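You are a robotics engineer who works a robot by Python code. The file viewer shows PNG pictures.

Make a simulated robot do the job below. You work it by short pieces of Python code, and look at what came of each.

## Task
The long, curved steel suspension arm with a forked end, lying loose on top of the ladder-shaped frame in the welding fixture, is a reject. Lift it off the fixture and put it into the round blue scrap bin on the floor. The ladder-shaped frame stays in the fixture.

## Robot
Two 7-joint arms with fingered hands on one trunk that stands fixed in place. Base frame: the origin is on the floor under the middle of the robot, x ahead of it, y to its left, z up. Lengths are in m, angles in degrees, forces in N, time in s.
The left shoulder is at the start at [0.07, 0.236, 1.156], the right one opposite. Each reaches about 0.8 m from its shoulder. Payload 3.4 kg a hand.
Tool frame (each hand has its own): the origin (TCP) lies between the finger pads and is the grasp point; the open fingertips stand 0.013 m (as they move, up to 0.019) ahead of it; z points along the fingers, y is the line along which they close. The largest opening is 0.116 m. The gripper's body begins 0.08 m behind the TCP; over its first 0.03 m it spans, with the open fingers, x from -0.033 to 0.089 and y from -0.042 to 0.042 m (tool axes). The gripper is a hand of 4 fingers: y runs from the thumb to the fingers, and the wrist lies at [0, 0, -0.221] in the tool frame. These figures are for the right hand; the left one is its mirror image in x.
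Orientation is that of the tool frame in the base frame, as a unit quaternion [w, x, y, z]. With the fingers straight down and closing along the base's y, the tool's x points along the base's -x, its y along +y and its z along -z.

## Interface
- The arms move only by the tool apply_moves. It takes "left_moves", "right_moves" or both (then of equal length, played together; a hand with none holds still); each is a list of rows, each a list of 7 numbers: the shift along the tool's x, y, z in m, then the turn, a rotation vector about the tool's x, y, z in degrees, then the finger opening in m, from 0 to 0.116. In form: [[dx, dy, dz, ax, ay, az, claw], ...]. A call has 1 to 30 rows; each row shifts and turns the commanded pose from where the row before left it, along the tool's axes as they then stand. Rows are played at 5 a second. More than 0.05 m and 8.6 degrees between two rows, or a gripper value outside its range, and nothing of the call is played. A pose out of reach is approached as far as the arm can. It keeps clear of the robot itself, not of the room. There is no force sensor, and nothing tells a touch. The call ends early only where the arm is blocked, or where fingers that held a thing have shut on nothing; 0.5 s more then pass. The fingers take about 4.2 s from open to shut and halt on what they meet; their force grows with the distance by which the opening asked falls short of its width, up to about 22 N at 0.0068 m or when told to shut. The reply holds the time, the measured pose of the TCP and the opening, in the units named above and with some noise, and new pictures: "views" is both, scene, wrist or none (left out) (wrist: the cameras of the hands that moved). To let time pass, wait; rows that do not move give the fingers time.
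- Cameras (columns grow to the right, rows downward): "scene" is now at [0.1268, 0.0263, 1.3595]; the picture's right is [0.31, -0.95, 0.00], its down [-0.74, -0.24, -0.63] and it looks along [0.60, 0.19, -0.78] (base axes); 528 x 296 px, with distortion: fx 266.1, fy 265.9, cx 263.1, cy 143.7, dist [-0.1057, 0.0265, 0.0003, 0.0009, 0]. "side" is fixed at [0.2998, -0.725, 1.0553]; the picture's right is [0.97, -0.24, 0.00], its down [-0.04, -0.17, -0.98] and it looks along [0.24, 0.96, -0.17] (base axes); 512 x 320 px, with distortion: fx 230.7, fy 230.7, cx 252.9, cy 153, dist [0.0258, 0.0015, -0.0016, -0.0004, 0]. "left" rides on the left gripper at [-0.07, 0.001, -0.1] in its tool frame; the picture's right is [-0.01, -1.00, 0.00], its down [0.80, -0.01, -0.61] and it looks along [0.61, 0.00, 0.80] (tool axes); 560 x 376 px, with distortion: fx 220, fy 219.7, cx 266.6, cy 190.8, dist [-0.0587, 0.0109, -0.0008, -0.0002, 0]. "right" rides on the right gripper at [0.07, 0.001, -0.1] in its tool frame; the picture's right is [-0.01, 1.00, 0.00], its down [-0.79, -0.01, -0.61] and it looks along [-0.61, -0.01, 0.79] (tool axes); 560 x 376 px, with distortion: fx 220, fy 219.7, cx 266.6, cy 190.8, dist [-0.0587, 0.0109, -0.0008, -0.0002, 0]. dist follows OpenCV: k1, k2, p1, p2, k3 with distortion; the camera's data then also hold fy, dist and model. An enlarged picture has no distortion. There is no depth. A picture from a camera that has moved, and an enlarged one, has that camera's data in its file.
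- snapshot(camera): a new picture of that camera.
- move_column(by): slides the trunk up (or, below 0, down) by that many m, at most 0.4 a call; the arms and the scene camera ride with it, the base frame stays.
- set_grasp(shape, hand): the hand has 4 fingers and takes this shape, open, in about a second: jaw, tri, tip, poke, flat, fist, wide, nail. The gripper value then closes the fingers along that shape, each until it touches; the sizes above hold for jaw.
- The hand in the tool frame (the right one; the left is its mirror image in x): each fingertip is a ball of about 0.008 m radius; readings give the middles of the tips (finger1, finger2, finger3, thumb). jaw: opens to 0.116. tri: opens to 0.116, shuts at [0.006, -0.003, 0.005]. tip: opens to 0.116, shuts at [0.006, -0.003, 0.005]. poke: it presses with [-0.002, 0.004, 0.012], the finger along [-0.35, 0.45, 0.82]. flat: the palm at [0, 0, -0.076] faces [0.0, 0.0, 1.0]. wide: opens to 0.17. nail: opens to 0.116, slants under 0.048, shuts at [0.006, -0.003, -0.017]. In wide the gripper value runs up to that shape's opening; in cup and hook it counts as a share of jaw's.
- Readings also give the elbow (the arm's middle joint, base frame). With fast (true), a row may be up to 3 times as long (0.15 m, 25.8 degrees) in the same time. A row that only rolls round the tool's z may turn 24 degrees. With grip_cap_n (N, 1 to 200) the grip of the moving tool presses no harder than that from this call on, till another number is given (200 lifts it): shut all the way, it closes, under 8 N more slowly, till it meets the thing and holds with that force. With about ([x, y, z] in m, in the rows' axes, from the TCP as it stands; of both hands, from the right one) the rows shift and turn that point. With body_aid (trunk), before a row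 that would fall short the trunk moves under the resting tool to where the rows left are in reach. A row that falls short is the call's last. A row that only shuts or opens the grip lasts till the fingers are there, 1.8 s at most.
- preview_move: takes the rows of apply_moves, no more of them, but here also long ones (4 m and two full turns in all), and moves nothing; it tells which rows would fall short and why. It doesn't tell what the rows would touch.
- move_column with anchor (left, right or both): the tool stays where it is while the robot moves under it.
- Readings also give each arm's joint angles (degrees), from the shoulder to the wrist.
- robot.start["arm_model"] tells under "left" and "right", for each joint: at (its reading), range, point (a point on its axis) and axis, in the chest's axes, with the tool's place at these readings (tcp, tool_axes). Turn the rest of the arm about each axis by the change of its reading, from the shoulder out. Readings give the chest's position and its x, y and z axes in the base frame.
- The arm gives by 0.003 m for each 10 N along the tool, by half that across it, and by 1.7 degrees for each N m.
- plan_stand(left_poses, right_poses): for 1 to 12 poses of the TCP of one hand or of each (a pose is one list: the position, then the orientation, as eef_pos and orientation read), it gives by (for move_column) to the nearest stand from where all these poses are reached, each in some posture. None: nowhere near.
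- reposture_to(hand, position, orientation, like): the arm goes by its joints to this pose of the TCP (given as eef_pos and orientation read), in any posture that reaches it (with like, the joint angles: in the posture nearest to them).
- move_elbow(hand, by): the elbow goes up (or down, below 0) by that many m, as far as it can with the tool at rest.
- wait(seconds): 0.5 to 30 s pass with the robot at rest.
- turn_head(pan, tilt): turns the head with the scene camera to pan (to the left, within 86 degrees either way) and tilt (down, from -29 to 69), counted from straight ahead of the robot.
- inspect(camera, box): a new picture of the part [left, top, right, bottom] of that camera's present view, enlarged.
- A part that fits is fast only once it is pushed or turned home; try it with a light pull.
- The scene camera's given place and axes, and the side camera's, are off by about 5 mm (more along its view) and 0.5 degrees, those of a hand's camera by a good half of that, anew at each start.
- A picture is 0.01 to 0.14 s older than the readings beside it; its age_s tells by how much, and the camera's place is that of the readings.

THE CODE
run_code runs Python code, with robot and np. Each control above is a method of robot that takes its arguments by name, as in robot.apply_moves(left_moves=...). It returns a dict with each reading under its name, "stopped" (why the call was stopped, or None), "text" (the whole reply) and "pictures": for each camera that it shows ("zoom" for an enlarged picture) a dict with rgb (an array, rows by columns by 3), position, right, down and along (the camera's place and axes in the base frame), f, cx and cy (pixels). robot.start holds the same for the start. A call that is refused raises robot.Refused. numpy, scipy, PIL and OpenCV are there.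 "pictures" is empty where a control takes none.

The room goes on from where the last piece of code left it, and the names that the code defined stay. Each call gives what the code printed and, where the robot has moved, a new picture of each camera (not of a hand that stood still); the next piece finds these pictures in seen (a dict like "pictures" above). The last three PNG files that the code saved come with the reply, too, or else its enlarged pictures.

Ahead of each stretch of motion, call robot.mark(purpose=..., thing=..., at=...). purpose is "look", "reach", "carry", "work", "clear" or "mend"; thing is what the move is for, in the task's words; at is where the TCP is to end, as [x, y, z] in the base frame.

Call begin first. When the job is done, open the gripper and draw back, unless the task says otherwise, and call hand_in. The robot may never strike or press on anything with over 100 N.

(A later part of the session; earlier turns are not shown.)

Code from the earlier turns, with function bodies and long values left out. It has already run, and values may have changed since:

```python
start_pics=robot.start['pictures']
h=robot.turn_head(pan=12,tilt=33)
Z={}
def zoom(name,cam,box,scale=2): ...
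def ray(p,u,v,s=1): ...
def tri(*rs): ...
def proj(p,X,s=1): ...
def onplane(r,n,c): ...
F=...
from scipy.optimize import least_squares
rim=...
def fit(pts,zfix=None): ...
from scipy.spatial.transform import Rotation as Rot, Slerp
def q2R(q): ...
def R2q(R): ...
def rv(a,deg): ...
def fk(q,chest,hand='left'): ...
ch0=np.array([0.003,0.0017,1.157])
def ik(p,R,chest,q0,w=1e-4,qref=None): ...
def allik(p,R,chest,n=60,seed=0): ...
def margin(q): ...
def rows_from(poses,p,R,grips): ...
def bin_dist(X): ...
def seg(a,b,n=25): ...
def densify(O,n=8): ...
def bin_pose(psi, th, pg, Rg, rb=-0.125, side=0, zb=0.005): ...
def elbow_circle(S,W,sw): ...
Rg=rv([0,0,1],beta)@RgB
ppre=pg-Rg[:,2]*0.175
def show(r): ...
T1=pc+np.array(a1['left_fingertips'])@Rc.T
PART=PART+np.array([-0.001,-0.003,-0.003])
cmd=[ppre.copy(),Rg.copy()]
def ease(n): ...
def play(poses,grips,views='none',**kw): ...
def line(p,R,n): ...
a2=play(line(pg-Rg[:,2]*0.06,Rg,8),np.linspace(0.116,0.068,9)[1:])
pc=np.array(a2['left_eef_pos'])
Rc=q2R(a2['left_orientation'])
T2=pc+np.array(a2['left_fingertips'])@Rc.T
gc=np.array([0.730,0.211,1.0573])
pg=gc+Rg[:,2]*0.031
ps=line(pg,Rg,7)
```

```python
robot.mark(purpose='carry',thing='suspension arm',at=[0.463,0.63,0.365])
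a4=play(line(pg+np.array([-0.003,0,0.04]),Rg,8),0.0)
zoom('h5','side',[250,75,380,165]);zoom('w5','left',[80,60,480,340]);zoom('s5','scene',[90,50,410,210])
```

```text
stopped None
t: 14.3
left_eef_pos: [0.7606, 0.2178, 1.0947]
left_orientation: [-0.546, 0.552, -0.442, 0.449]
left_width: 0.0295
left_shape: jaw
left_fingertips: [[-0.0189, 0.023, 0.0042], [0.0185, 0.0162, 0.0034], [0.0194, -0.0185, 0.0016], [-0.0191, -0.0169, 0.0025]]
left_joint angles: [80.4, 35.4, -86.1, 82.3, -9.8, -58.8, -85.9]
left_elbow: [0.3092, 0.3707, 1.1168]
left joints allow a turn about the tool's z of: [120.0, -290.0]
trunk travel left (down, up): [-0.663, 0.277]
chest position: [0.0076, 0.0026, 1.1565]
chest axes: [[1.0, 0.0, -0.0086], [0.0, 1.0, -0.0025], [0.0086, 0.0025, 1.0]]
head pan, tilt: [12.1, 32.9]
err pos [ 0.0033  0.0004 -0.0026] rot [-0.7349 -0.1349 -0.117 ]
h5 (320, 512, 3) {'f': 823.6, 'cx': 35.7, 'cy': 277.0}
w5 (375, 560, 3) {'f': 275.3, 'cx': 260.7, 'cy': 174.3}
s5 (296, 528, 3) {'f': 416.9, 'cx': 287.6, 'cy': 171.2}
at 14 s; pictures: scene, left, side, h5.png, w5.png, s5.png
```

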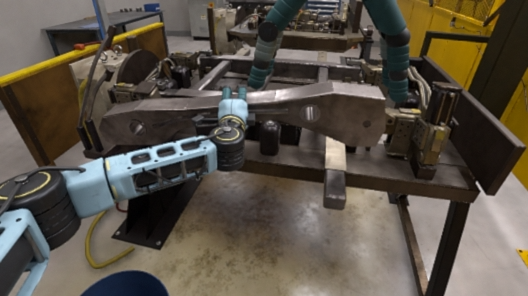

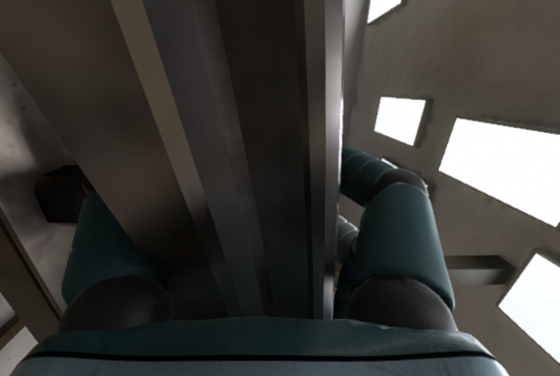

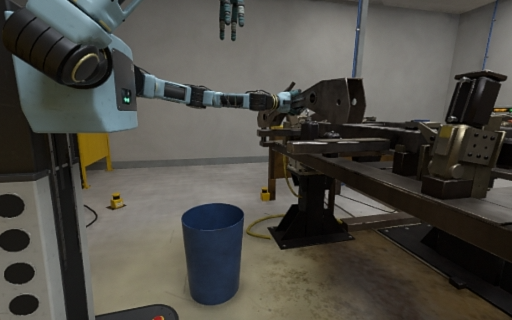

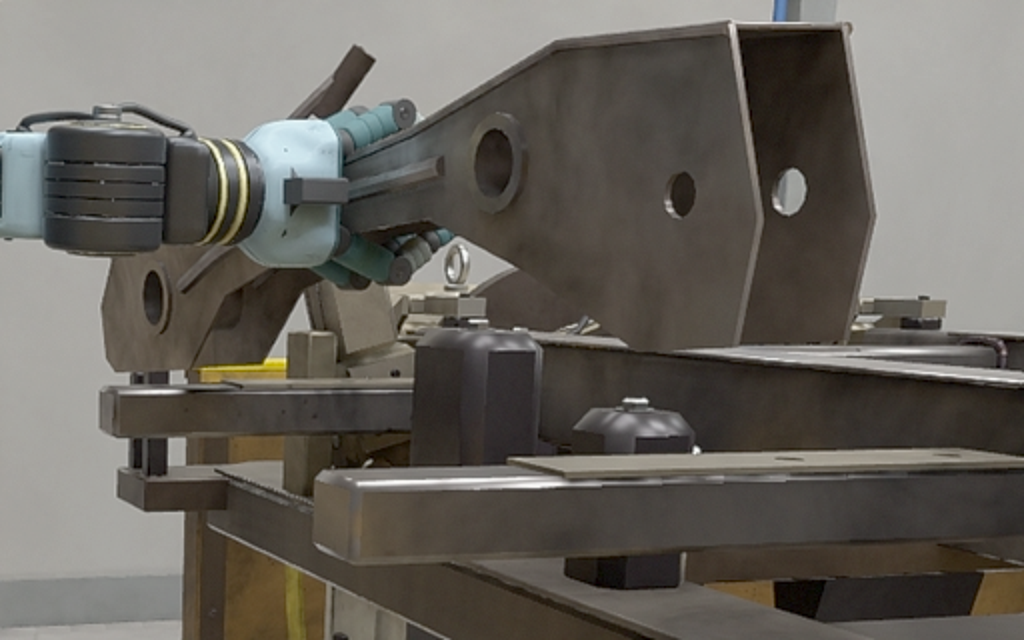

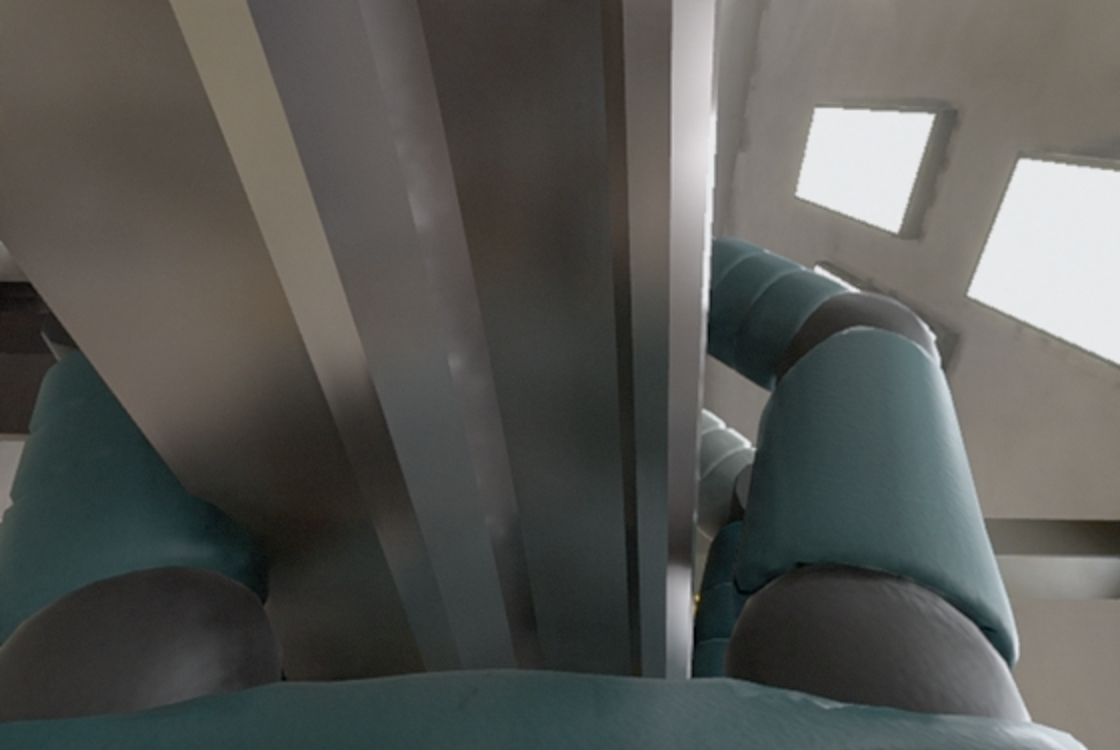

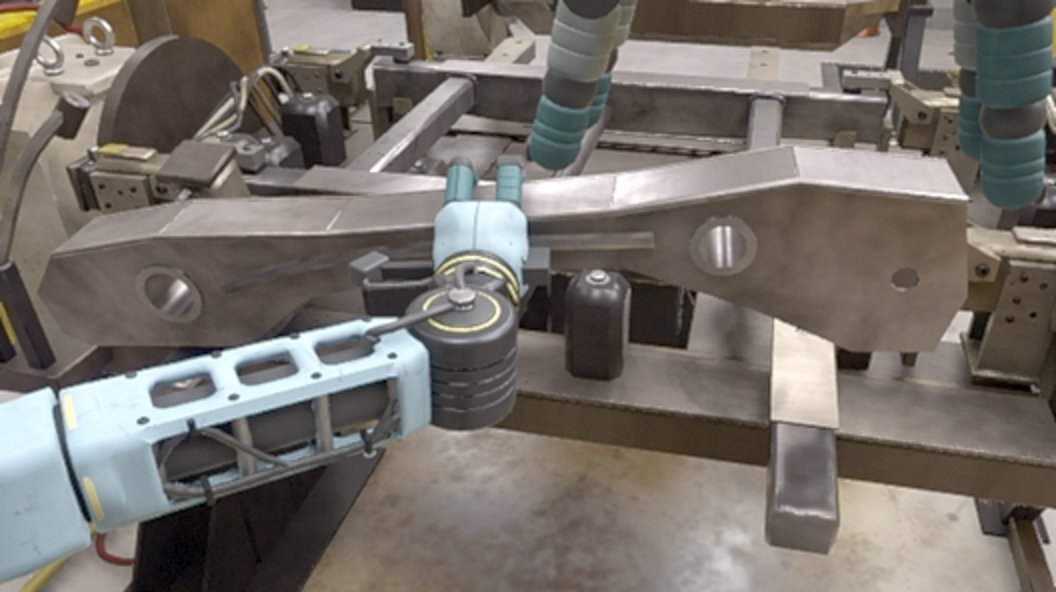

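```python
camof=lambda n:{'sL':'scene','sR':'scene','sM':'scene','fing':'scene','h2':'scene','s4':'scene','s5':'scene','s0':'scene','rM':'right','rL':'right','bright':'right','w1':'left','w2':'left','w3':'left','bleft':'left'}.get(n,'side')
Z['s0']=start_pics['scene']
CN=['scene','side','right','left']
def corr(p,e):
    B=np.array([p['right'],p['down'],p['along']]).T;B2=B@Rot.from_rotvec(e[3:]).as_matrix()
    q=dict(p);q['position']=np.array(p['position'])+B@e[:3];q['right'],q['down'],q['along']=B2.T;return q
FF={k:list(v) for k,v in F.items() if k!='torch'}
FF['big hole R']+=[('rM',221,247),('w2',539,405),('sd2',763,252)]
FF['peak near']+=[('rM',43,388),('w2',722,552),('sd2',873,62)]
FF['hole L']+=[('sd2',248,347)]
FF['kink']=[('w1',393,490),('sd2',493,314),('sM',430,372)]
FF['kink2']=[('w2',447,152),('sd2',660,318),('sM',812,414),('rM',450,203)]
FF['top L near']+=[('rL',790,337)]
keys=list(FF)
X0_=np.array([tri(*[ray(Z[n],u,v,2) for n,u,v in FF[k]])[0] for k in keys])
TR=np.array(h['right_eef_pos'])+np.array(h['right_fingertips'])@q2R(h['right_orientation']).T
ctrl=[('h1',T1[1],656,482),('h1',T1[2],661,169),('h3',T2[1],686,400),('h3',T2[2],695,150),('h2',T1[2],555,189),('h2',T1[3],419,189),('fing',TR[0],147,427),('fing',TR[3],805,476)]
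rim2=dict(rim);rimS0=[(99.5,219),(108,192),(130,172.5),(157,166),(184,176),(194,200),(189,222),(170,244),(140,255),(112,247)]
botpts={'bleft':[(403,170),(420,50),(440,320),(520,410),(620,445),(720,410),(790,320),(813,200),(790,70)],'bright':[(445,100),(495,220),(470,340),(400,440),(310,490)]}
boto={'bside':[(386,535),(420,574),(490,590),(560,578),(610,543),(634,500)],'bright':[(133,350),(150,260),(200,170),(260,108)]}
def res(x):
    E={c:x[6*i:6*i+6] for i,c in enumerate(CN)};b=x[24:30];X=x[30:].reshape(-1,3);o=[]
    C={n:corr(Z[n],E[camof(n)]) for n in Z}
    for c in CN:
        k=1 if c in('scene','side') else 0.6
        o+=list(E[c]/(k*np.array([.004,.004,.007,.007,.007,.007])))
    for k,Xi in zip(keys,X):
        for n,u,v in FF[k]: o+=list((proj(C[n],Xi,2)[0]-[u,v])/(2*Z[n]['f'])/0.002)
    for n,Xi,u,v in ctrl: o+=list((proj(C[n],Xi,2)[0]-[u,v])/(2*Z[n]['f'])*np.linalg.norm(Xi-Z[n]['position'])/0.0012)
    for n,l in rim.items():
        for u,v in l:o.append((np.linalg.norm(onplane(ray(C[n],u,v,2),[0,0,1],b[3])[:2]-b[:2])-b[2])/0.004)
    for u,v in rimS0:o.append((np.linalg.norm(onplane(ray(C['s0'],u,v),[0,0,1],b[3])[:2]-b[:2])-b[2])/0.008)
    for n,l in botpts.items():
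        for u,v in l:o.append((np.linalg.norm(onplane(ray(C[n],u,v,2),[0,0,1],b[5])[:2]-b[:2])-(b[4]-0.003))/0.004)
    for n,l in boto.items():
        for u,v in l:o.append((np.linalg.norm(onplane(ray(C[n],u,v,2),[0,0,1],0)[:2]-b[:2])-b[4])/0.004)
    return np.array(o)
s=least_squares(res,np.r_[np.zeros(24),0.389,0.56,0.177,0.465,0.147,0.005,X0_.ravel()],loss='soft_l1',x_scale=0.01,max_nfev=15)
E={c:s.x[6*i:6*i+6] for i,c in enumerate(CN)};print(E);print('bin',s.x[24:30],np.sqrt(np.diag(np.linalg.inv(s.jac.T@s.jac)))[24:30]);M=dict(zip(keys,s.x[30:].reshape(-1,3)));print(np.sqrt((s.fun**2).mean()))
for k in M:print(k,M[k])
def fitpose(obs,Rp0,tp0):
    def rs(x):
        Rp=Rot.from_rotvec(x[3:]).as_matrix()@Rp0;o=[]
        for n,c,k,u,v in obs:o+=list((proj(corr(Z[n],E[c]),Rp@(M[k]-gc)+tp0+x[:3],2)[0]-[u,v])/(2*Z[n]['f']))
        return o
    s_=least_squares(rs,np.zeros(6));print('rms rad',np.sqrt(np.mean(s_.fun**2)))
    return Rot.from_rotvec(s_.x[3:]).as_matrix()@Rp0,tp0+s_.x[:3]
obs=[('h5','side','small hole',680,194),('h5','side','big hole R',492,163),('h5','side','top fork near',731,23),('h5','side','top fork far',848,25),('h5','side','peak near',553,44),('h5','side','fork mid',760,219),('h5','side','hole L',152,296),('h5','side','tip L',102,305),
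('s5','scene','small hole',905,278),('s5','scene','big hole R',722,246),('s5','scene','top fork near',967,199),('s5','scene','peak near',797,181),('s5','scene','hole L',169,295),('s5','scene','top L near',47,255)]
Rp,tp=fitpose(obs,np.eye(3),gc+[0,0,0.04]);print(np.degrees(Rot.from_matrix(Rp).as_rotvec()),tp)
def inhand(r_,Rp,tp):
    Rc=q2R(r_['left_orientation']);pc=np.array(r_['left_eef_pos']);return Rc.T@Rp,Rc.T@(tp-pc)
Rh,th=inhand(a4,Rp,tp);print(Rh,th)
print('bot L',Rp@(M['bot L']-gc)+tp, Rp@(np.array([0.70,0.505,0.9655])-gc)+tp, Rp@(np.array([0.76,0.505,0.9655])-gc)+tp)
```

```text
{'scene': array([ 0.0024,  0.0035,  0.0032, -0.0024, -0.0018, -0.0012]), 'side': array([-0.0003, -0.0004,  0.0005, -0.0008,  0.0036, -0.0063]), 'right': array([-0.0005, -0.0014, -0.0041,  0.0005,  0.0012, -0.0006]), 'left': array([ 0.0024, -0.0027,  0.0021, -0.0024,  0.0001, -0.0022])}
bin [0.3901 0.5611 0.1775 0.4626 0.1485 0.0063] [0.0023 0.0026 0.0009 0.0021 0.0019 0.01  ]
0.5793227894314288
small hole [ 0.7008 -0.0978  1.0281]
big hole R [0.6979 0.0322 1.058 ]
top fork near [ 0.7012 -0.1295  1.0903]
top fork far [ 0.7604 -0.1295  1.0922]
peak near [ 0.6992 -0.0183  1.1065]
peak far [ 0.7589 -0.0185  1.1073]
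fork bottom [ 0.7016 -0.1291  0.9639]
fork mid [ 0.7013 -0.1438  1.0122]
rib R [0.6994 0.0829 1.0642]
hole L [0.6988 0.487  1.019 ]
top L near [0.7004 0.5739 1.0562]
peak L near [0.7013 0.4746 1.0727]
tip L [0.701  0.6088 1.0201]
bot L [0.7036 0.4356 0.9643]
bar R front bottom right [ 0.5922 -0.0697  0.9282]
bar L front bottom right [0.6334 0.4577 0.9288]
kink [0.7022 0.2336 1.0381]
kink2 [0.7015 0.1015 1.0375]
rms rad 0.0018738870978012652
[-4.3138 -2.9413  5.3248] [0.7199 0.2115 1.0928]
[[ 0.1128 -0.9912 -0.0694]
 [-0.0466  0.0645 -0.9968]
 [ 0.9925  0.1157 -0.0389]] [-0.0023  0.0019 -0.0411]
bot L [0.6783 0.4253 0.9816] [0.6685 0.4939 0.9772] [0.7281 0.4996 0.9801]
at 14 s; pictures: none, as the robot has not moved
```

```python
BC=np.array([0.390,0.561]);BR=0.1775;BH=0.463;BRb=0.148
PL=PART-gc   # part points about the grip centre
def boxd(Q,lo,hi): return np.linalg.norm(np.maximum(0,np.maximum(np.array(lo)-Q,Q-np.array(hi))),axis=1).min()
def segd(Q,a,b): return np.linalg.norm(Q[:,None]-seg(np.array(a),np.array(b))[None],axis=2).min()
def bin_pose2(psi,lean,Rh,th,rb=-0.125,side=6,zb=0.006):
    Rp=rv([0,0,1],psi)@rv([0,1,0],lean)@rv([1,0,0],-90+side)
    Q=PL@Rp.T;ref=Rp@(np.array([0.6995,0.606,1.002])-gc);u=rv([0,0,1],psi)@[1,0,0]
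    c=np.r_[BC+rb*u[:2]-ref[:2],zb-Q[:,2].min()];R=Rp@Rh.T
    return c-R@th,R,Q+c
pf,Rf,Qf=bin_pose2(35,26.5,Rh,th);Wf=pf-0.221*Rf[:,2];print(pf,Wf,bin_dist(Qf).min(),bin_dist(Wf))
eul=Rot.from_matrix(Rf@Rg.T).as_euler('ZYX',degrees=True);print(eul)
def sm(i,a,b): 
    s=np.clip((i-a)/(b-a),0,1);return 0.5-0.5*np.cos(np.pi*s)
pa=cmd[0].copy();poses=[]
for i in range(1,31):
    p=pa+np.array([-0.17*sm(i,0,13)+(pf[0]-pa[0]+0.17)*sm(i,9,30),(pf[1]-pa[1])*sm(i,6,30),0.03*sm(i,0,8)+(1.0-pa[2]-0.03)*sm(i,13,30)])
    R=rv([0,0,1],eul[0]*sm(i,3,30))@rv([0,1,0],eul[1]*sm(i,12,30))@rv([1,0,0],eul[2]*sm(i,7,30))@Rg
    poses.append((p,R))
q=np.array(a4['left_joint angles']);rows=rows_from(poses,cmd[0],cmd[1],[0]*30)
for (p,R),row in zip(poses,rows):
    Q=(PL@Rh.T+th)@R.T+p;q,e=ik(p,R,ch0,q);pts=fk(q,ch0)[2]
    d=[boxd(Q,[0.63,0.455,0.925],[0.95,0.51,0.968]),boxd(Q,[0.59,-0.072,0.925],[0.95,-0.02,0.968]),boxd(Q,[0.69,0.67,0.82],[0.95,0.85,1.3]),segd(Q,[0.41,0.011,1.28],[0.41,0.011,1.5])-0.08,min(segd(Q,pts[3],pts[5]),segd(Q,pts[1],pts[3]))-0.055,Q[:,2].min()-BH]
    print(p.round(3),np.round(d,3),q.round(0),round(np.linalg.norm(row[:3]),3),round(np.linalg.norm(row[3:6]),1))
print(robot.preview_move(left_moves=rows)['text'])
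```

```text
[0.4769 0.639  0.3563] [0.3223 0.5379 0.4777] 0.015388481485429659 [0.107]
[ 31.1863  21.4593 -81.9782]
[0.755 0.217 1.098] [0.017 0.05  0.064 0.238 0.095 0.519] [ 80.  35. -86.  81.  -9. -58. -86.] 0.003 0.0
[0.748 0.217 1.102] [0.021 0.053 0.064 0.23  0.095 0.522] [ 80.  36. -86.  84.  -9. -59. -87.] 0.008 0.0
[0.736 0.217 1.107] [0.025 0.058 0.064 0.217 0.095 0.527] [ 81.  38. -86.  88.  -8. -61. -87.] 0.013 0.0
[0.721 0.217 1.112] [0.031 0.064 0.066 0.201 0.095 0.533] [ 81.  41. -86.  93.  -8. -64. -88.] 0.016 0.1
[0.702 0.217 1.118] [0.04  0.07  0.073 0.183 0.095 0.538] [ 81.  43. -86.  98.  -7. -67. -89.] 0.019 0.3
[0.683 0.217 1.123] [0.045 0.074 0.087 0.165 0.095 0.543] [ 81.  45. -85. 103.  -6. -71. -90.] 0.02 0.5
[0.662 0.219 1.126] [0.049 0.078 0.106 0.147 0.095 0.547] [ 81.  48. -85. 109.  -6. -75. -90.] 0.021 0.7
[0.642 0.225 1.127] [0.056 0.081 0.125 0.131 0.095 0.545] [ 81.  50. -85. 114.  -6. -78. -90.] 0.021 1.0
[0.624 0.233 1.127] [0.066 0.086 0.146 0.117 0.095 0.538] [ 80.  53. -85. 118.  -6. -81. -89.] 0.02 1.6
[0.608 0.246 1.127] [0.077 0.096 0.165 0.104 0.095 0.526] [ 80.  56. -84. 122.  -5. -83. -87.] 0.02 2.2
[0.595 0.261 1.127] [0.088 0.109 0.184 0.093 0.095 0.509] [ 79.  59. -83. 125.  -5. -84. -85.] 0.02 2.9
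[0.584 0.279 1.127] [0.099 0.126 0.2   0.088 0.095 0.489] [ 78.  63. -82. 128.  -4. -84. -82.] 0.021 3.6
[0.578 0.3   1.127] [0.108 0.147 0.213 0.089 0.095 0.467] [ 78.  66. -81. 129.  -2. -83. -79.] 0.022 4.2
[0.573 0.323 1.126] [0.114 0.173 0.225 0.096 0.095 0.441] [ 78.  70. -80. 130.   0. -82. -75.] 0.024 4.7
[0.567 0.348 1.123] [0.121 0.202 0.234 0.109 0.095 0.412] [ 77.  74. -79. 130.   3. -80. -71.] 0.026 5.2
[0.56  0.374 1.118] [0.127 0.235 0.243 0.126 0.095 0.381] [ 77.  79. -78. 131.   6. -77. -66.] 0.027 5.6
[0.552 0.401 1.111] [0.13  0.27  0.251 0.143 0.095 0.35 ] [ 76.  84. -78. 131.   9. -74. -62.] 0.029 5.9
[0.544 0.428 1.102] [0.134 0.308 0.256 0.162 0.095 0.32 ] [ 76.  88. -78. 130.  12. -70. -57.] 0.03 6.2
[0.536 0.456 1.092] [0.137 0.348 0.256 0.189 0.095 0.291] [ 76.  92. -78. 129.  15. -66. -53.] 0.03 6.3
[0.528 0.483 1.081] [0.14  0.389 0.249 0.223 0.095 0.266] [ 76.  96. -79. 127.  19. -62. -49.] 0.03 6.3
[0.52  0.509 1.07 ] [0.142 0.431 0.231 0.263 0.095 0.244] [ 76.  99. -80. 125.  22. -58. -46.] 0.03 6.2
[0.512 0.534 1.058] [0.145 0.472 0.195 0.305 0.095 0.227] [ 76. 102. -81. 123.  25. -54. -43.] 0.028 5.9
[0.504 0.557 1.046] [0.148 0.511 0.16  0.345 0.095 0.213] [ 76. 103. -82. 120.  29. -50. -42.] 0.027 5.6
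[0.498 0.577 1.035] [0.154 0.548 0.127 0.384 0.095 0.203] [ 76. 105. -82. 117.  32. -47. -40.] 0.024 5.1
[0.492 0.595 1.025] [0.161 0.553 0.1   0.419 0.095 0.196] [ 76. 106. -83. 114.  35. -44. -40.] 0.022 4.5
[0.486 0.611 1.017] [0.168 0.554 0.082 0.449 0.095 0.192] [ 76. 106. -84. 111.  38. -42. -39.] 0.018 3.8
[0.482 0.623 1.01 ] [0.176 0.555 0.068 0.474 0.095 0.189] [ 76. 106. -85. 109.  41. -40. -39.] 0.015 3.1
[0.479 0.632 1.004] [0.182 0.556 0.058 0.492 0.095 0.188] [ 76. 106. -85. 107.  43. -39. -39.] 0.011 2.3
[0.477 0.637 1.001] [0.185 0.556 0.051 0.503 0.095 0.187] [ 75. 106. -85. 106.  44. -38. -39.] 0.007 1.4
[0.477 0.639 1.   ] [0.187 0.557 0.049 0.507 0.095 0.187] [ 75. 106. -85. 106.  45. -38. -39.] 0.002 0.5
every row is in reach
left fingertips at the last pose, as now bent (base frame): [[0.48, 0.617, 0.979], [0.497, 0.629, 1.012], [0.48, 0.659, 1.017], [0.46, 0.651, 0.986]]
at 14 s; pictures: scene, side
```

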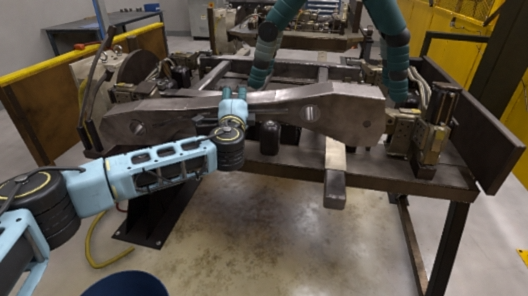

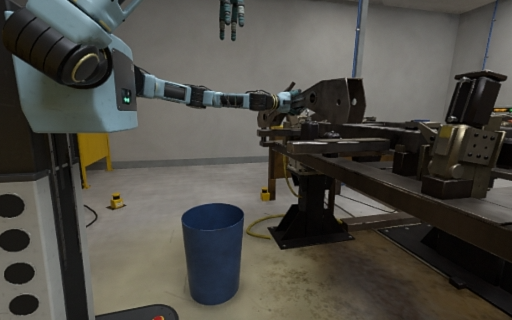

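```python
C=lambda n,c:corr(Z[n],E[c])
print(tri(ray(C('sL','scene'),186,505,2),ray(C('sd','side'),145,482,2),ray(C('rL','right'),672,135,2)))
print(tri(ray(C('sL','scene'),55,487,2),ray(C('sd','side'),118,470,2),ray(C('rL','right'),822,136,2)))
PSI=52
pf,Rf,Qf=bin_pose2(PSI,26.5,Rh,th);Wf=pf-0.221*Rf[:,2];print(pf,Wf,bin_dist(Qf).min(),bin_dist(Wf),Qf.max(0))
eul=Rot.from_matrix(Rf@Rg.T).as_euler('ZYX',degrees=True);print(eul)
poses=[]
for i in range(1,31):
    p=pa+np.array([-0.16*sm(i,0,12)+(pf[0]-pa[0]+0.16)*sm(i,9,30),(pf[1]-pa[1])*sm(i,6,30),0.025*sm(i,0,7)+(0.96-pa[2]-0.025)*sm(i,9,30)])
    R=rv([0,0,1],eul[0]*sm(i,3,30))@rv([0,1,0],eul[1]*sm(i,12,30))@rv([1,0,0],eul[2]*sm(i,6,30))@Rg
    poses.append((p,R))
q=np.array(a4['left_joint angles']);rows=rows_from(poses,cmd[0],cmd[1],[0]*30)
ext=[(np.r_[pf[:2],z],Rf) for z in(0.9,0.8,0.7,0.64)]
for (p,R),row in zip(poses+ext,rows+[rows[-1]]*4):
    Q=(PL@Rh.T+th)@R.T+p;q,e=ik(p,R,ch0,q);pts=fk(q,ch0)[2]
    d=[boxd(Q,[0.63,0.455,0.925],[0.95,0.51,0.968]),boxd(Q,[0.59,-0.072,0.925],[0.95,-0.02,0.968]),boxd(Q,[0.69,0.67,0.82],[0.95,0.85,1.3]),segd(Q,[0.41,0.011,1.28],[0.41,0.011,1.5])-0.08,Q[:,2].min()-BH]
    print(p.round(3),np.round(d,3),q.round(0),round(np.linalg.norm(row[:3]),3),round(np.linalg.norm(row[3:6]),1))
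pp=poses[1::2]+ext
print(robot.preview_move(left_moves=rows_from(pp,cmd[0],cmd[1],[0]*len(pp)))['text'])
```

```text
(array([0.7322, 0.7063, 0.8599]), [0.0024289952518211626, 0.001078151754563986, 0.0017136573752374287])
(array([0.733 , 0.7984, 0.8595]), [0.001855262277331695, 0.001292315530891963, 0.001661616320750561])
[0.4503 0.661  0.3563] [0.332  0.5192 0.4777] 0.015388481485429546 [0.107] [0.6389 0.7724 0.7037]
[ 48.1863  21.4593 -81.9782]
[0.755 0.217 1.099] [0.017 0.05  0.064 0.237 0.519] [ 80.  35. -86.  81.  -9. -58. -86.] 0.003 0.0
[0.747 0.217 1.102] [0.021 0.054 0.064 0.229 0.522] [ 80.  37. -86.  84.  -9. -60. -87.] 0.009 0.0
[0.734 0.217 1.107] [0.026 0.059 0.064 0.215 0.527] [ 81.  39. -86.  88.  -8. -62. -88.] 0.014 0.0
[0.717 0.217 1.113] [0.032 0.064 0.067 0.198 0.533] [ 81.  41. -86.  94.  -8. -65. -88.] 0.017 0.2
[0.698 0.217 1.118] [0.039 0.069 0.077 0.18  0.538] [ 81.  43. -86.  99.  -7. -68. -89.] 0.02 0.5
[0.677 0.217 1.121] [0.043 0.073 0.094 0.162 0.541] [ 81.  45. -86. 105.  -7. -72. -90.] 0.021 0.8
[0.657 0.219 1.122] [0.046 0.076 0.116 0.146 0.54 ] [ 81.  47. -85. 110.  -7. -77. -90.] 0.021 1.2
[0.637 0.225 1.122] [0.055 0.081 0.139 0.132 0.534] [ 80.  50. -85. 114.  -7. -80. -89.] 0.02 1.7
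[0.621 0.234 1.122] [0.068 0.09  0.162 0.12  0.522] [ 79.  52. -85. 118.  -6. -84. -87.] 0.019 2.4
[0.607 0.247 1.121] [0.08  0.101 0.184 0.112 0.506] [ 79.  54. -84. 121.  -6. -86. -85.] 0.019 3.1
[0.597 0.263 1.119] [0.093 0.114 0.204 0.108 0.485] [ 78.  56. -83. 123.  -6. -88. -83.] 0.019 3.7
[0.59  0.282 1.114] [0.102 0.128 0.221 0.11  0.459] [ 77.  59. -82. 124.  -5. -89. -79.] 0.021 4.2
[0.585 0.304 1.108] [0.108 0.145 0.235 0.119 0.43 ] [ 75.  62. -81. 125.  -4. -89. -75.] 0.023 4.8
[0.578 0.328 1.101] [0.115 0.167 0.249 0.13  0.398] [ 74.  65. -80. 126.  -3. -89. -70.] 0.026 5.2
[0.57  0.354 1.092] [0.118 0.194 0.26  0.147 0.364] [ 73.  69. -80. 126.  -2. -88. -65.] 0.029 5.6
[0.561 0.382 1.082] [0.12  0.227 0.268 0.17  0.33 ] [ 71.  73. -79. 127.   0. -86. -59.] 0.031 6.0
[0.551 0.41  1.071] [0.12  0.264 0.273 0.196 0.297] [ 70.  77. -78. 127.   3. -84. -53.] 0.032 6.2
[0.54  0.439 1.059] [0.121 0.305 0.272 0.222 0.266] [ 69.  82. -78. 127.   5. -82. -47.] 0.033 6.4
[0.529 0.468 1.047] [0.122 0.349 0.262 0.251 0.238] [ 69.  86. -78. 126.   8. -79. -41.] 0.033 6.5
[0.518 0.497 1.035] [0.125 0.395 0.24  0.285 0.214] [ 68.  90. -79. 125.  11. -75. -36.] 0.033 6.5
[0.507 0.524 1.023] [0.128 0.442 0.202 0.324 0.194] [ 68.  93. -79. 123.  13. -71. -31.] 0.032 6.3
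[0.497 0.55  1.012] [0.132 0.488 0.162 0.364 0.178] [ 67.  96. -80. 121.  16. -68. -27.] 0.03 6.1
[0.487 0.574 1.001] [0.141 0.532 0.12  0.403 0.166] [ 67.  98. -81. 119.  18. -64. -23.] 0.028 5.7
[0.478 0.596 0.991] [0.154 0.546 0.093 0.441 0.158] [ 67. 100. -82. 116.  21. -61. -20.] 0.026 5.2
[0.47  0.615 0.982] [0.169 0.549 0.07  0.475 0.153] [ 67. 101. -83. 114.  23. -58. -18.] 0.023 4.6
[0.463 0.631 0.974] [0.183 0.552 0.054 0.505 0.149] [ 67. 102. -83. 111.  25. -55. -16.] 0.019 3.9
[0.458 0.644 0.968] [0.195 0.554 0.043 0.529 0.148] [ 67. 102. -84. 109.  27. -53. -15.] 0.015 3.1
[0.454 0.653 0.964] [0.205 0.556 0.045 0.545 0.147] [ 67. 103. -84. 108.  28. -52. -14.] 0.011 2.3
[0.451 0.659 0.961] [0.211 0.557 0.049 0.556 0.147] [ 67. 103. -85. 107.  29. -51. -13.] 0.007 1.4
[0.45  0.661 0.96 ] [0.213 0.558 0.051 0.559 0.147] [ 67. 103. -85. 106.  29. -51. -13.] 0.002 0.5
[0.45  0.661 0.9  ] [0.204 0.575 0.051 0.569 0.087] [ 64.  98. -91. 102.  19. -47.  -1.] 0.002 0.5
[0.45  0.661 0.8  ] [ 0.157  0.617  0.051  0.594 -0.013] [ 55.  86. -98.  89.   4. -43.  20.] 0.002 0.5
[0.45  0.661 0.7  ] [ 0.127  0.648  0.051  0.63  -0.113] [ 44.  69. -99.  68.  -7. -39.  38.] 0.002 0.5
[0.45  0.661 0.64 ] [ 0.128  0.648  0.051  0.654 -0.173] [ 37.  55. -99.  47. -13. -33.  49.] 0.002 0.5
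every row is in reach
left fingertips at the last pose, as now bent (base frame): [[0.46, 0.642, 0.619], [0.472, 0.658, 0.652], [0.447, 0.682, 0.657], [0.43, 0.668, 0.626]]
at 14 s; pictures: scene, side
```

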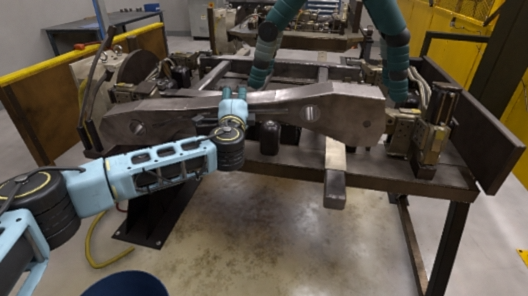

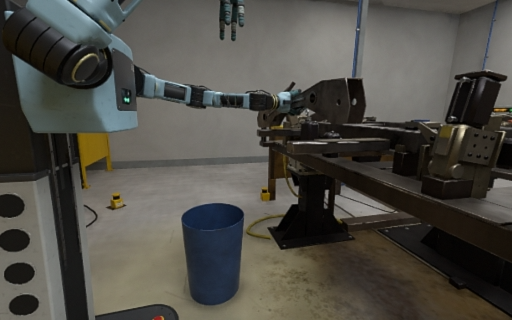

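```python
robot.mark(purpose='carry',thing='suspension arm',at=[float(v) for v in pf])
a5=play(poses,0.0)
if a5['stopped'] is None:
    a5=robot.turn_head(pan=58,tilt=44)
    zoom('h6','side',[160,60,300,200]);zoom('s6','scene',[130,0,400,296])
```

```text
stopped None
t: 20.7
left_eef_pos: [0.452, 0.6637, 0.9588]
left_orientation: [-0.259, 0.82, 0.295, 0.415]
left_width: 0.0295
left_shape: jaw
left_fingertips: [[-0.0185, 0.0187, 0.0031], [0.0185, 0.0162, 0.0034], [0.0194, -0.0185, 0.0016], [-0.0196, -0.019, 0.0015]]
left_joint angles: [67.0, 103.1, -84.6, 108.6, 25.1, -53.4, -12.1]
left_elbow: [0.0403, 0.5097, 1.1701]
left joints allow a turn about the tool's z of: [240.0, -190.0]
trunk travel left (down, up): [-0.663, 0.277]
chest position: [0.0064, 0.0075, 1.157]
chest axes: [[1.0, 0.0, -0.0051], [0.0, 1.0, -0.0067], [0.0051, 0.0067, 1.0]]
head pan, tilt: [12.1, 32.9]
err pos [ 0.0017  0.0027 -0.0012] rot [ 3.2334  0.901  -0.1558]
h6 (320, 512, 3) {'f': 529.5, 'cx': 308.1, 'cy': 212.0}
s6 (296, 528, 3) {'f': 250.9, 'cx': 262.2, 'cy': 143.6}
at 22 s; pictures: scene, left, side, h6.png, s6.png
```

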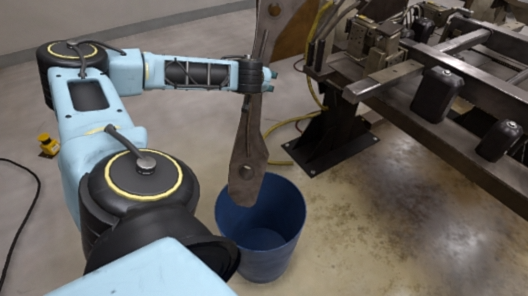

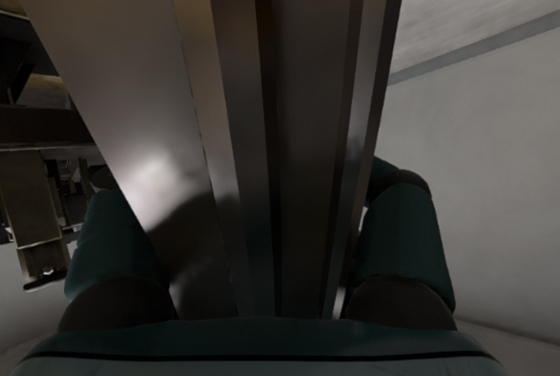

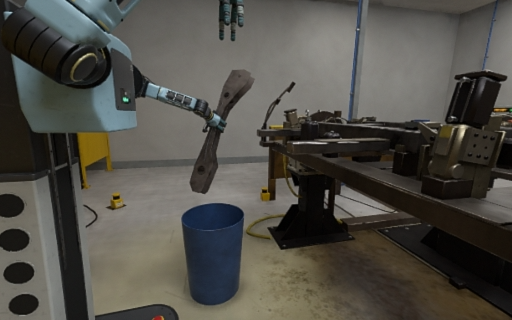

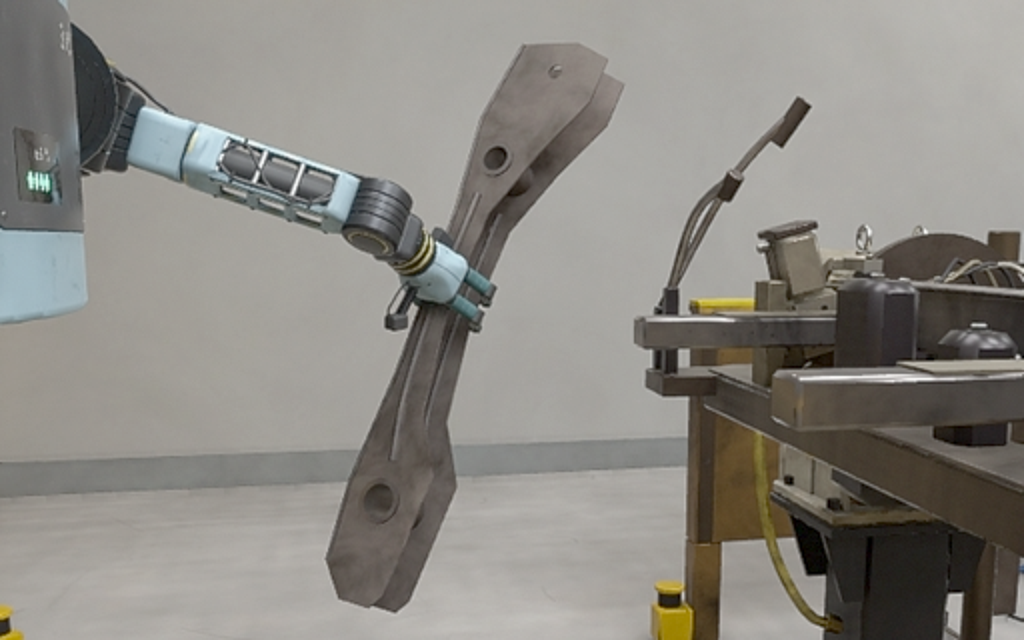

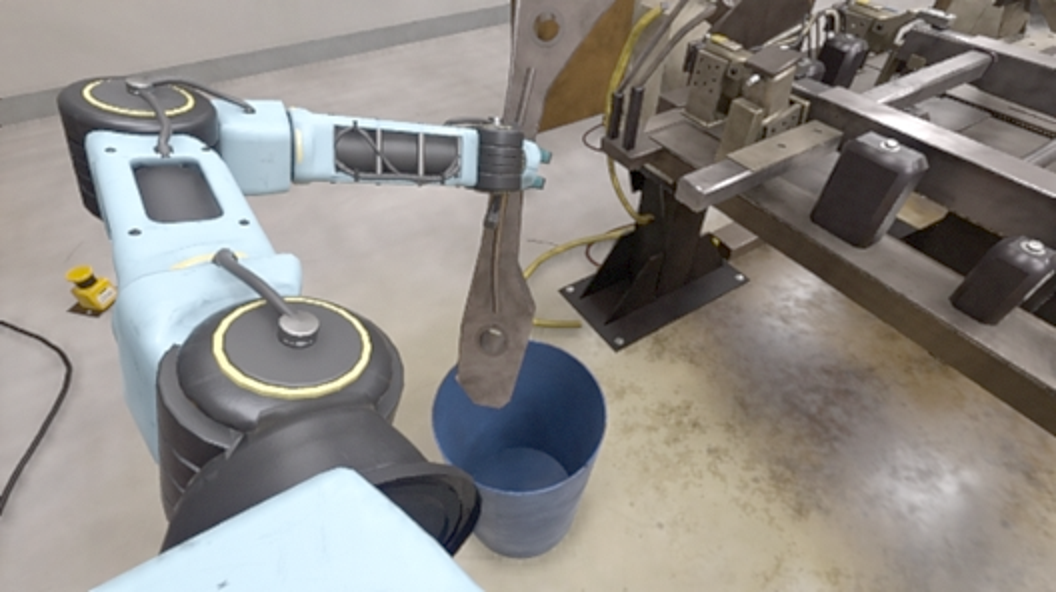

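```python
def err(r_): print('err pos',np.array(r_['left_eef_pos'])-cmd[0],'rot',np.degrees(Rot.from_matrix(q2R(r_['left_orientation'])@cmd[1].T).as_rotvec()))
show(a5);err(a5)
sn=robot.snapshot(camera='side');print(sn['text'],sn.keys())
zoom('h6a','side',[205,60,275,120]);zoom('h6b','side',[175,150,235,200]);zoom('s6b','scene',[215,135,285,215])
```

```text
stopped None
t: 22.2
left_eef_pos: [0.452, 0.6636, 0.9588]
left_orientation: [-0.26, 0.82, 0.294, 0.416]
left_width: 0.0295
left_shape: jaw
left_fingertips: [[-0.0185, 0.0187, 0.0031], [0.0185, 0.0162, 0.0034], [0.0194, -0.0185, 0.0016], [-0.0196, -0.019, 0.0015]]
left_joint angles: [67.0, 103.1, -84.7, 108.6, 24.9, -53.5, -12.1]
left_elbow: [0.0403, 0.5097, 1.1701]
trunk travel left (down, up): [-0.663, 0.277]
chest position: [0.0064, 0.0074, 1.157]
chest axes: [[1.0, 0.0, -0.0051], [0.0, 1.0, -0.0067], [0.0051, 0.0067, 1.0]]
head pan, tilt: [58.0, 44.0]
err pos [ 0.0017  0.0026 -0.0012] rot [ 3.4096  0.8686 -0.2297]
taken dict_keys(['stopped', 'text', 'taken', 'pictures'])
h6a (320, 512, 3) {'f': 1240.0, 'cx': 324.9, 'cy': 496.9}
h6b (320, 512, 3) {'f': 1475.6, 'cx': 561.5, 'cy': 19.1}
s6b (296, 528, 3) {'f': 974.3, 'cx': 312.6, 'cy': 31.8}
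at 22 s; pictures: h6a.png, h6b.png, s6b.png
```

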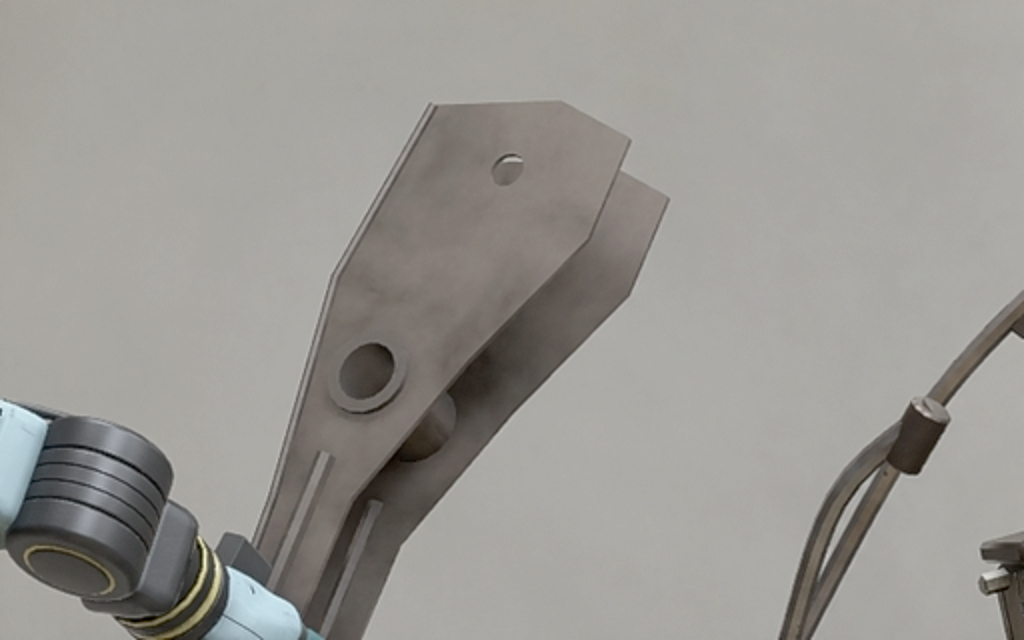

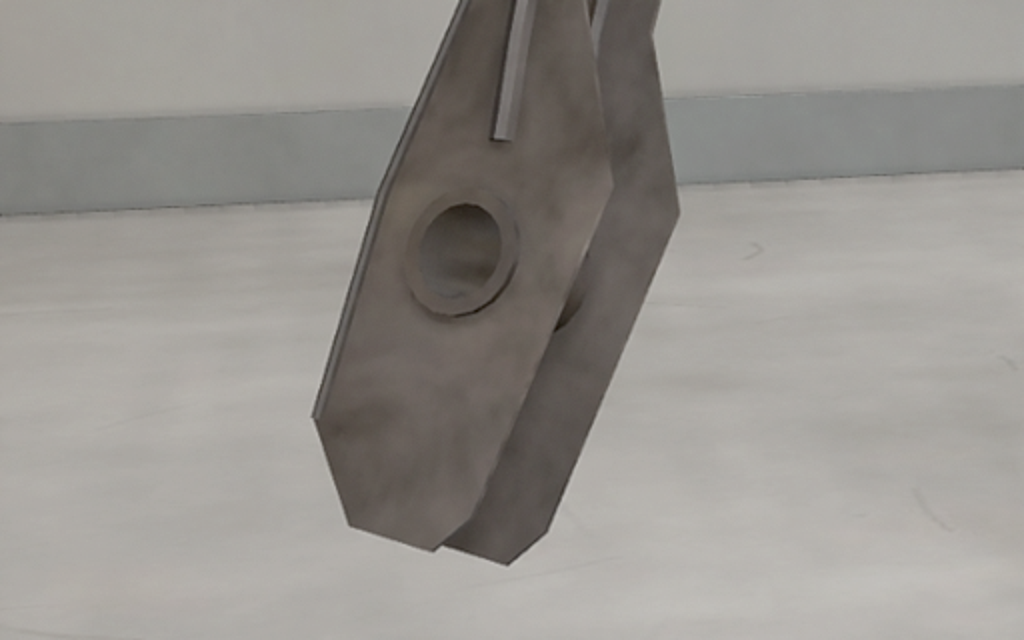

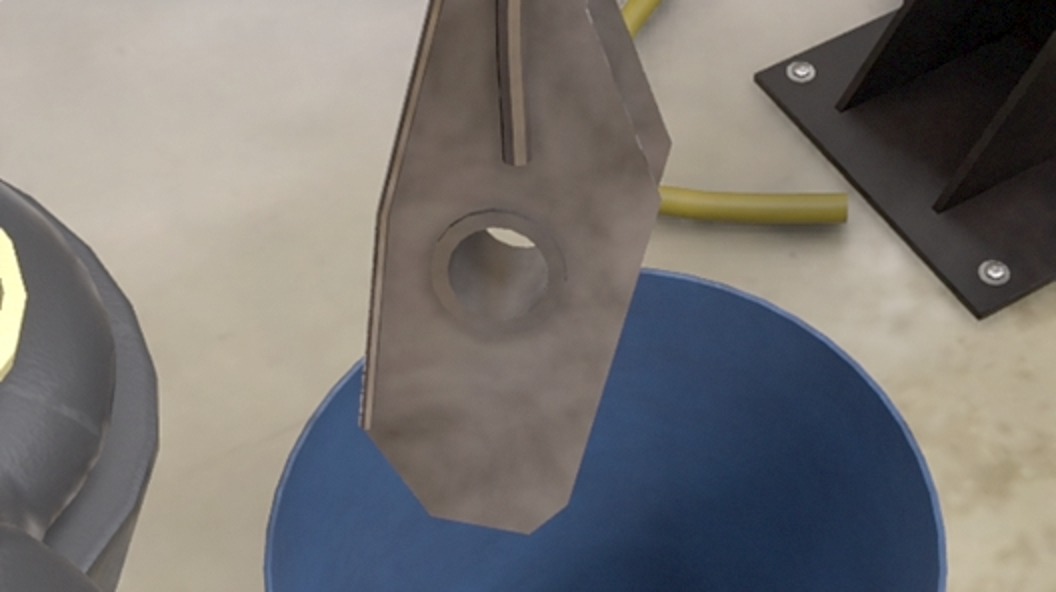

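```python
obs=[('h6a','side','small hole',508,169),('h6a','side','big hole R',366,371),('h6a','side','top fork near',433,104),('h6a','side','peak near',334,274),('h6a','side','fork mid',561,101),('h6a','side','fork bottom',629,139),('h6b','side','hole L',460,252),('h6b','side','tip L',349,525),('h6b','side','top L near',315,417),('h6b','side','bot L',612,183),
('s6b','scene','hole L',498,272),('s6b','scene','tip L',431,515),('s6b','scene','top L near',366,428),('s6b','scene','bot L',659,195),('s6','scene','big hole R',545,26)]
Rp,tp=fitpose(obs,cmd[1]@Rh,cmd[0]+cmd[1]@th);print(Rot.from_matrix(Rp).as_euler('ZYX',degrees=True),tp)
Rh2,th2=inhand(a5,Rp,tp);print(Rh2,th2,np.degrees(Rot.from_matrix(Rh2@Rh.T).as_rotvec()))
for n,c,u,v in[('h6b','side',349,525),('h6b','side',434,551),('h6b','side',474,515),('s6b','scene',431,515),('s6b','scene',528,534),('s6b','scene',568,504)]:
    X=onplane(ray(C(n,c),u,v,2),Rp[:,0],Rp[:,0]@tp-0.0295);print(X,Rp.T@(X-tp)+gc)
print(tri(ray(C('h6b','side'),434,551,2),ray(C('s6b','scene'),528,534,2)))
a,B,pts,axs=fk(a5['left_joint angles'],np.zeros(3));CA=np.array(a5['chest axes']).T
print(CA@a+a5['chest position'],np.degrees(Rot.from_matrix(CA@B@cmd[1].T).as_rotvec()));print(axs)
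for u,v in[(640,269),(760,300),(850,362),(915,455),(944,570),(360,362),(300,440),(267,560)]:
    X=onplane(ray(C('s6b','scene'),u,v,2),[0,0,1],BH);print(np.linalg.norm(X[:2]-BC))
```

```text
rms rad 0.0006141213330383353
[ 53.5721  24.441  -77.0555] [0.4314 0.6401 0.981 ]
[[ 0.109  -0.994  -0.0064]
 [-0.0537  0.0005 -0.9986]
 [ 0.9926  0.1092 -0.0533]] [ 0.0024 -0.0022 -0.0382] [ 0.812  -0.4003  3.6004]
[0.2771 0.5165 0.6318] [0.7005 0.6092 1.0179]
[0.3115 0.4886 0.6273] [0.7005 0.6042 0.9736]
[0.3282 0.485  0.6429] [0.7005 0.5839 0.9623]
[0.2756 0.5181 0.6327] [0.7005 0.6088 1.0201]
[0.3082 0.4908 0.627 ] [0.7005 0.6054 0.9775]
[0.3259 0.4862 0.642 ] [0.7005 0.5855 0.9645]
(array([0.3101, 0.4921, 0.6255]), [0.0014874699315740741, 0.001487469931574143])
[0.4511 0.6621 0.9615] [ 3.4886  0.7876 -0.1855]
[[ 0.     -1.     -0.0017]
 [ 0.3891 -0.0016  0.9212]
 [ 0.2087 -0.9739 -0.0898]
 [-0.3045  0.0225 -0.9522]
 [-0.9474  0.0963  0.3051]
 [-0.3177 -0.3985 -0.8605]
 [-0.5325 -0.6759  0.5095]]
0.18032309664116583
0.17923641626777667
0.17672257124964746
0.17468256591364667
0.17692769060124364
0.180390173858979
0.1796033066105152
0.17897385418717132
at 22 s; pictures: none, as the robot has not moved
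```

```python
def cmd_probe():
    K='left fingertips at the last pose, as now bent (base frame)'
    b0=np.array(robot.preview_move(left_moves=[[0,0,0,0,0,0,0]])[K]);cols=[]
    for i,d in enumerate((-0.2,0.2,0.15)):
        row=[0]*7;row[i]=d;pv=robot.preview_move(left_moves=[row]);cols.append((np.array(pv[K])-b0).mean(0)/d)
        if 'every' not in pv['text']:print(pv['text'])
    U,_,Vt=np.linalg.svd(np.array(cols).T);return b0,U@Vt
b0,Rq=cmd_probe();print(b0,cmd[0]+np.array(a5['left_fingertips'])@cmd[1].T)
print(np.degrees(Rot.from_matrix(Rq@cmd[1].T).as_rotvec()))
```

```text
[[0.457 0.645 0.94 ]
 [0.472 0.658 0.972]
 [0.447 0.682 0.977]
 [0.429 0.67  0.946]] [[0.4565 0.644  0.9406]
 [0.4722 0.6577 0.9713]
 [0.4472 0.6811 0.9775]
 [0.4286 0.669  0.9455]]
[-0.0136  0.0948 -0.0586]
at 22 s; pictures: scene, side
```

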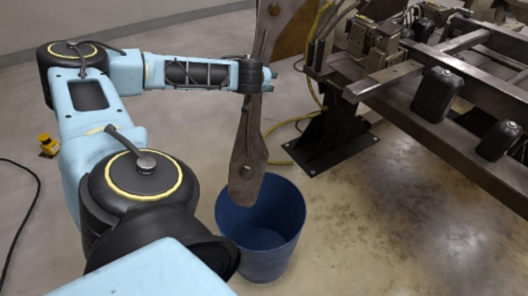

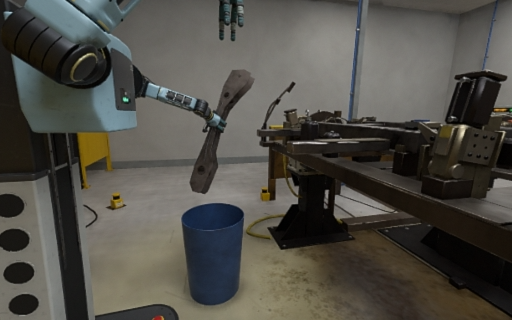

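```python
OUT=np.array([[-0.1295,1.091],[-0.018,1.1065],[0.112,1.087],[0.334,1.073],[0.475,1.073],[0.576,1.056],[0.609,1.019],[0.605,0.975],[0.585,0.963],[0.4356,0.964],[0.365,1.014],[0.2336,1.037],[0.1015,1.037],[-0.0625,0.964],[-0.129,0.964],[-0.144,1.012]])
OD=densify(OUT,12);PL=np.vstack([np.c_[np.full(len(OD),x),OD] for x in(0.6995,0.7605)])-gc
Q=PL@Rp.T+tp;print(Q.min(0),Q.max(0))
cl=[bin_dist(Q-[0,0,d]).min() for d in np.linspace(0,0.59,13)];print(np.round(cl,3))
assert Q[:,0].max()<0.69 and min(cl[:8])>0.02
robot.mark(purpose='carry',thing='suspension arm',at=[float(v) for v in pf])
a6=robot.move_column(by=-0.29);cmd[0]=cmd[0]-[0,0,0.29];show(a6);err(a6)
zoom('h7','side',[160,115,280,235]);zoom('s7','scene',[170,0,380,270])
```

```text
[0.2627 0.4846 0.602 ] [0.6586 0.7496 1.3026]
[0.174 0.132 0.09  0.059 0.05  0.047 0.044 0.041 0.037 0.034 0.031 0.028 0.018]
stopped None
t: 26.3
left_eef_pos: [0.4517, 0.6634, 0.6695]
left_orientation: [-0.232, 0.824, 0.311, 0.412]
left_width: 0.0295
left_shape: jaw
left_fingertips: [[-0.0185, 0.0187, 0.0031], [0.0185, 0.0162, 0.0034], [0.0194, -0.0185, 0.0016], [-0.0193, -0.0203, 0.0029]]
left_joint angles: [68.7, 103.7, -84.9, 107.6, 29.6, -51.2, -13.9]
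left_elbow: [0.0325, 0.5101, 0.8803]
trunk travel left (down, up): [-0.373, 0.567]
chest position: [0.0038, 0.0053, 0.867]
chest axes: [[1.0, 0.0, -0.005], [0.0, 1.0, -0.0066], [0.005, 0.0066, 1.0]]
head pan, tilt: [58.1, 44.0]
err pos [ 0.0014  0.0024 -0.0005] rot [-0.2889 -0.0155  0.0158]
h7 (320, 512, 3) {'f': 616.2, 'cx': 343.2, 'cy': 101.3}
s7 (296, 528, 3) {'f': 278.4, 'cx': 250.7, 'cy': 158.1}
at 26 s; pictures: scene, right, left, side, h7.png, s7.png
```

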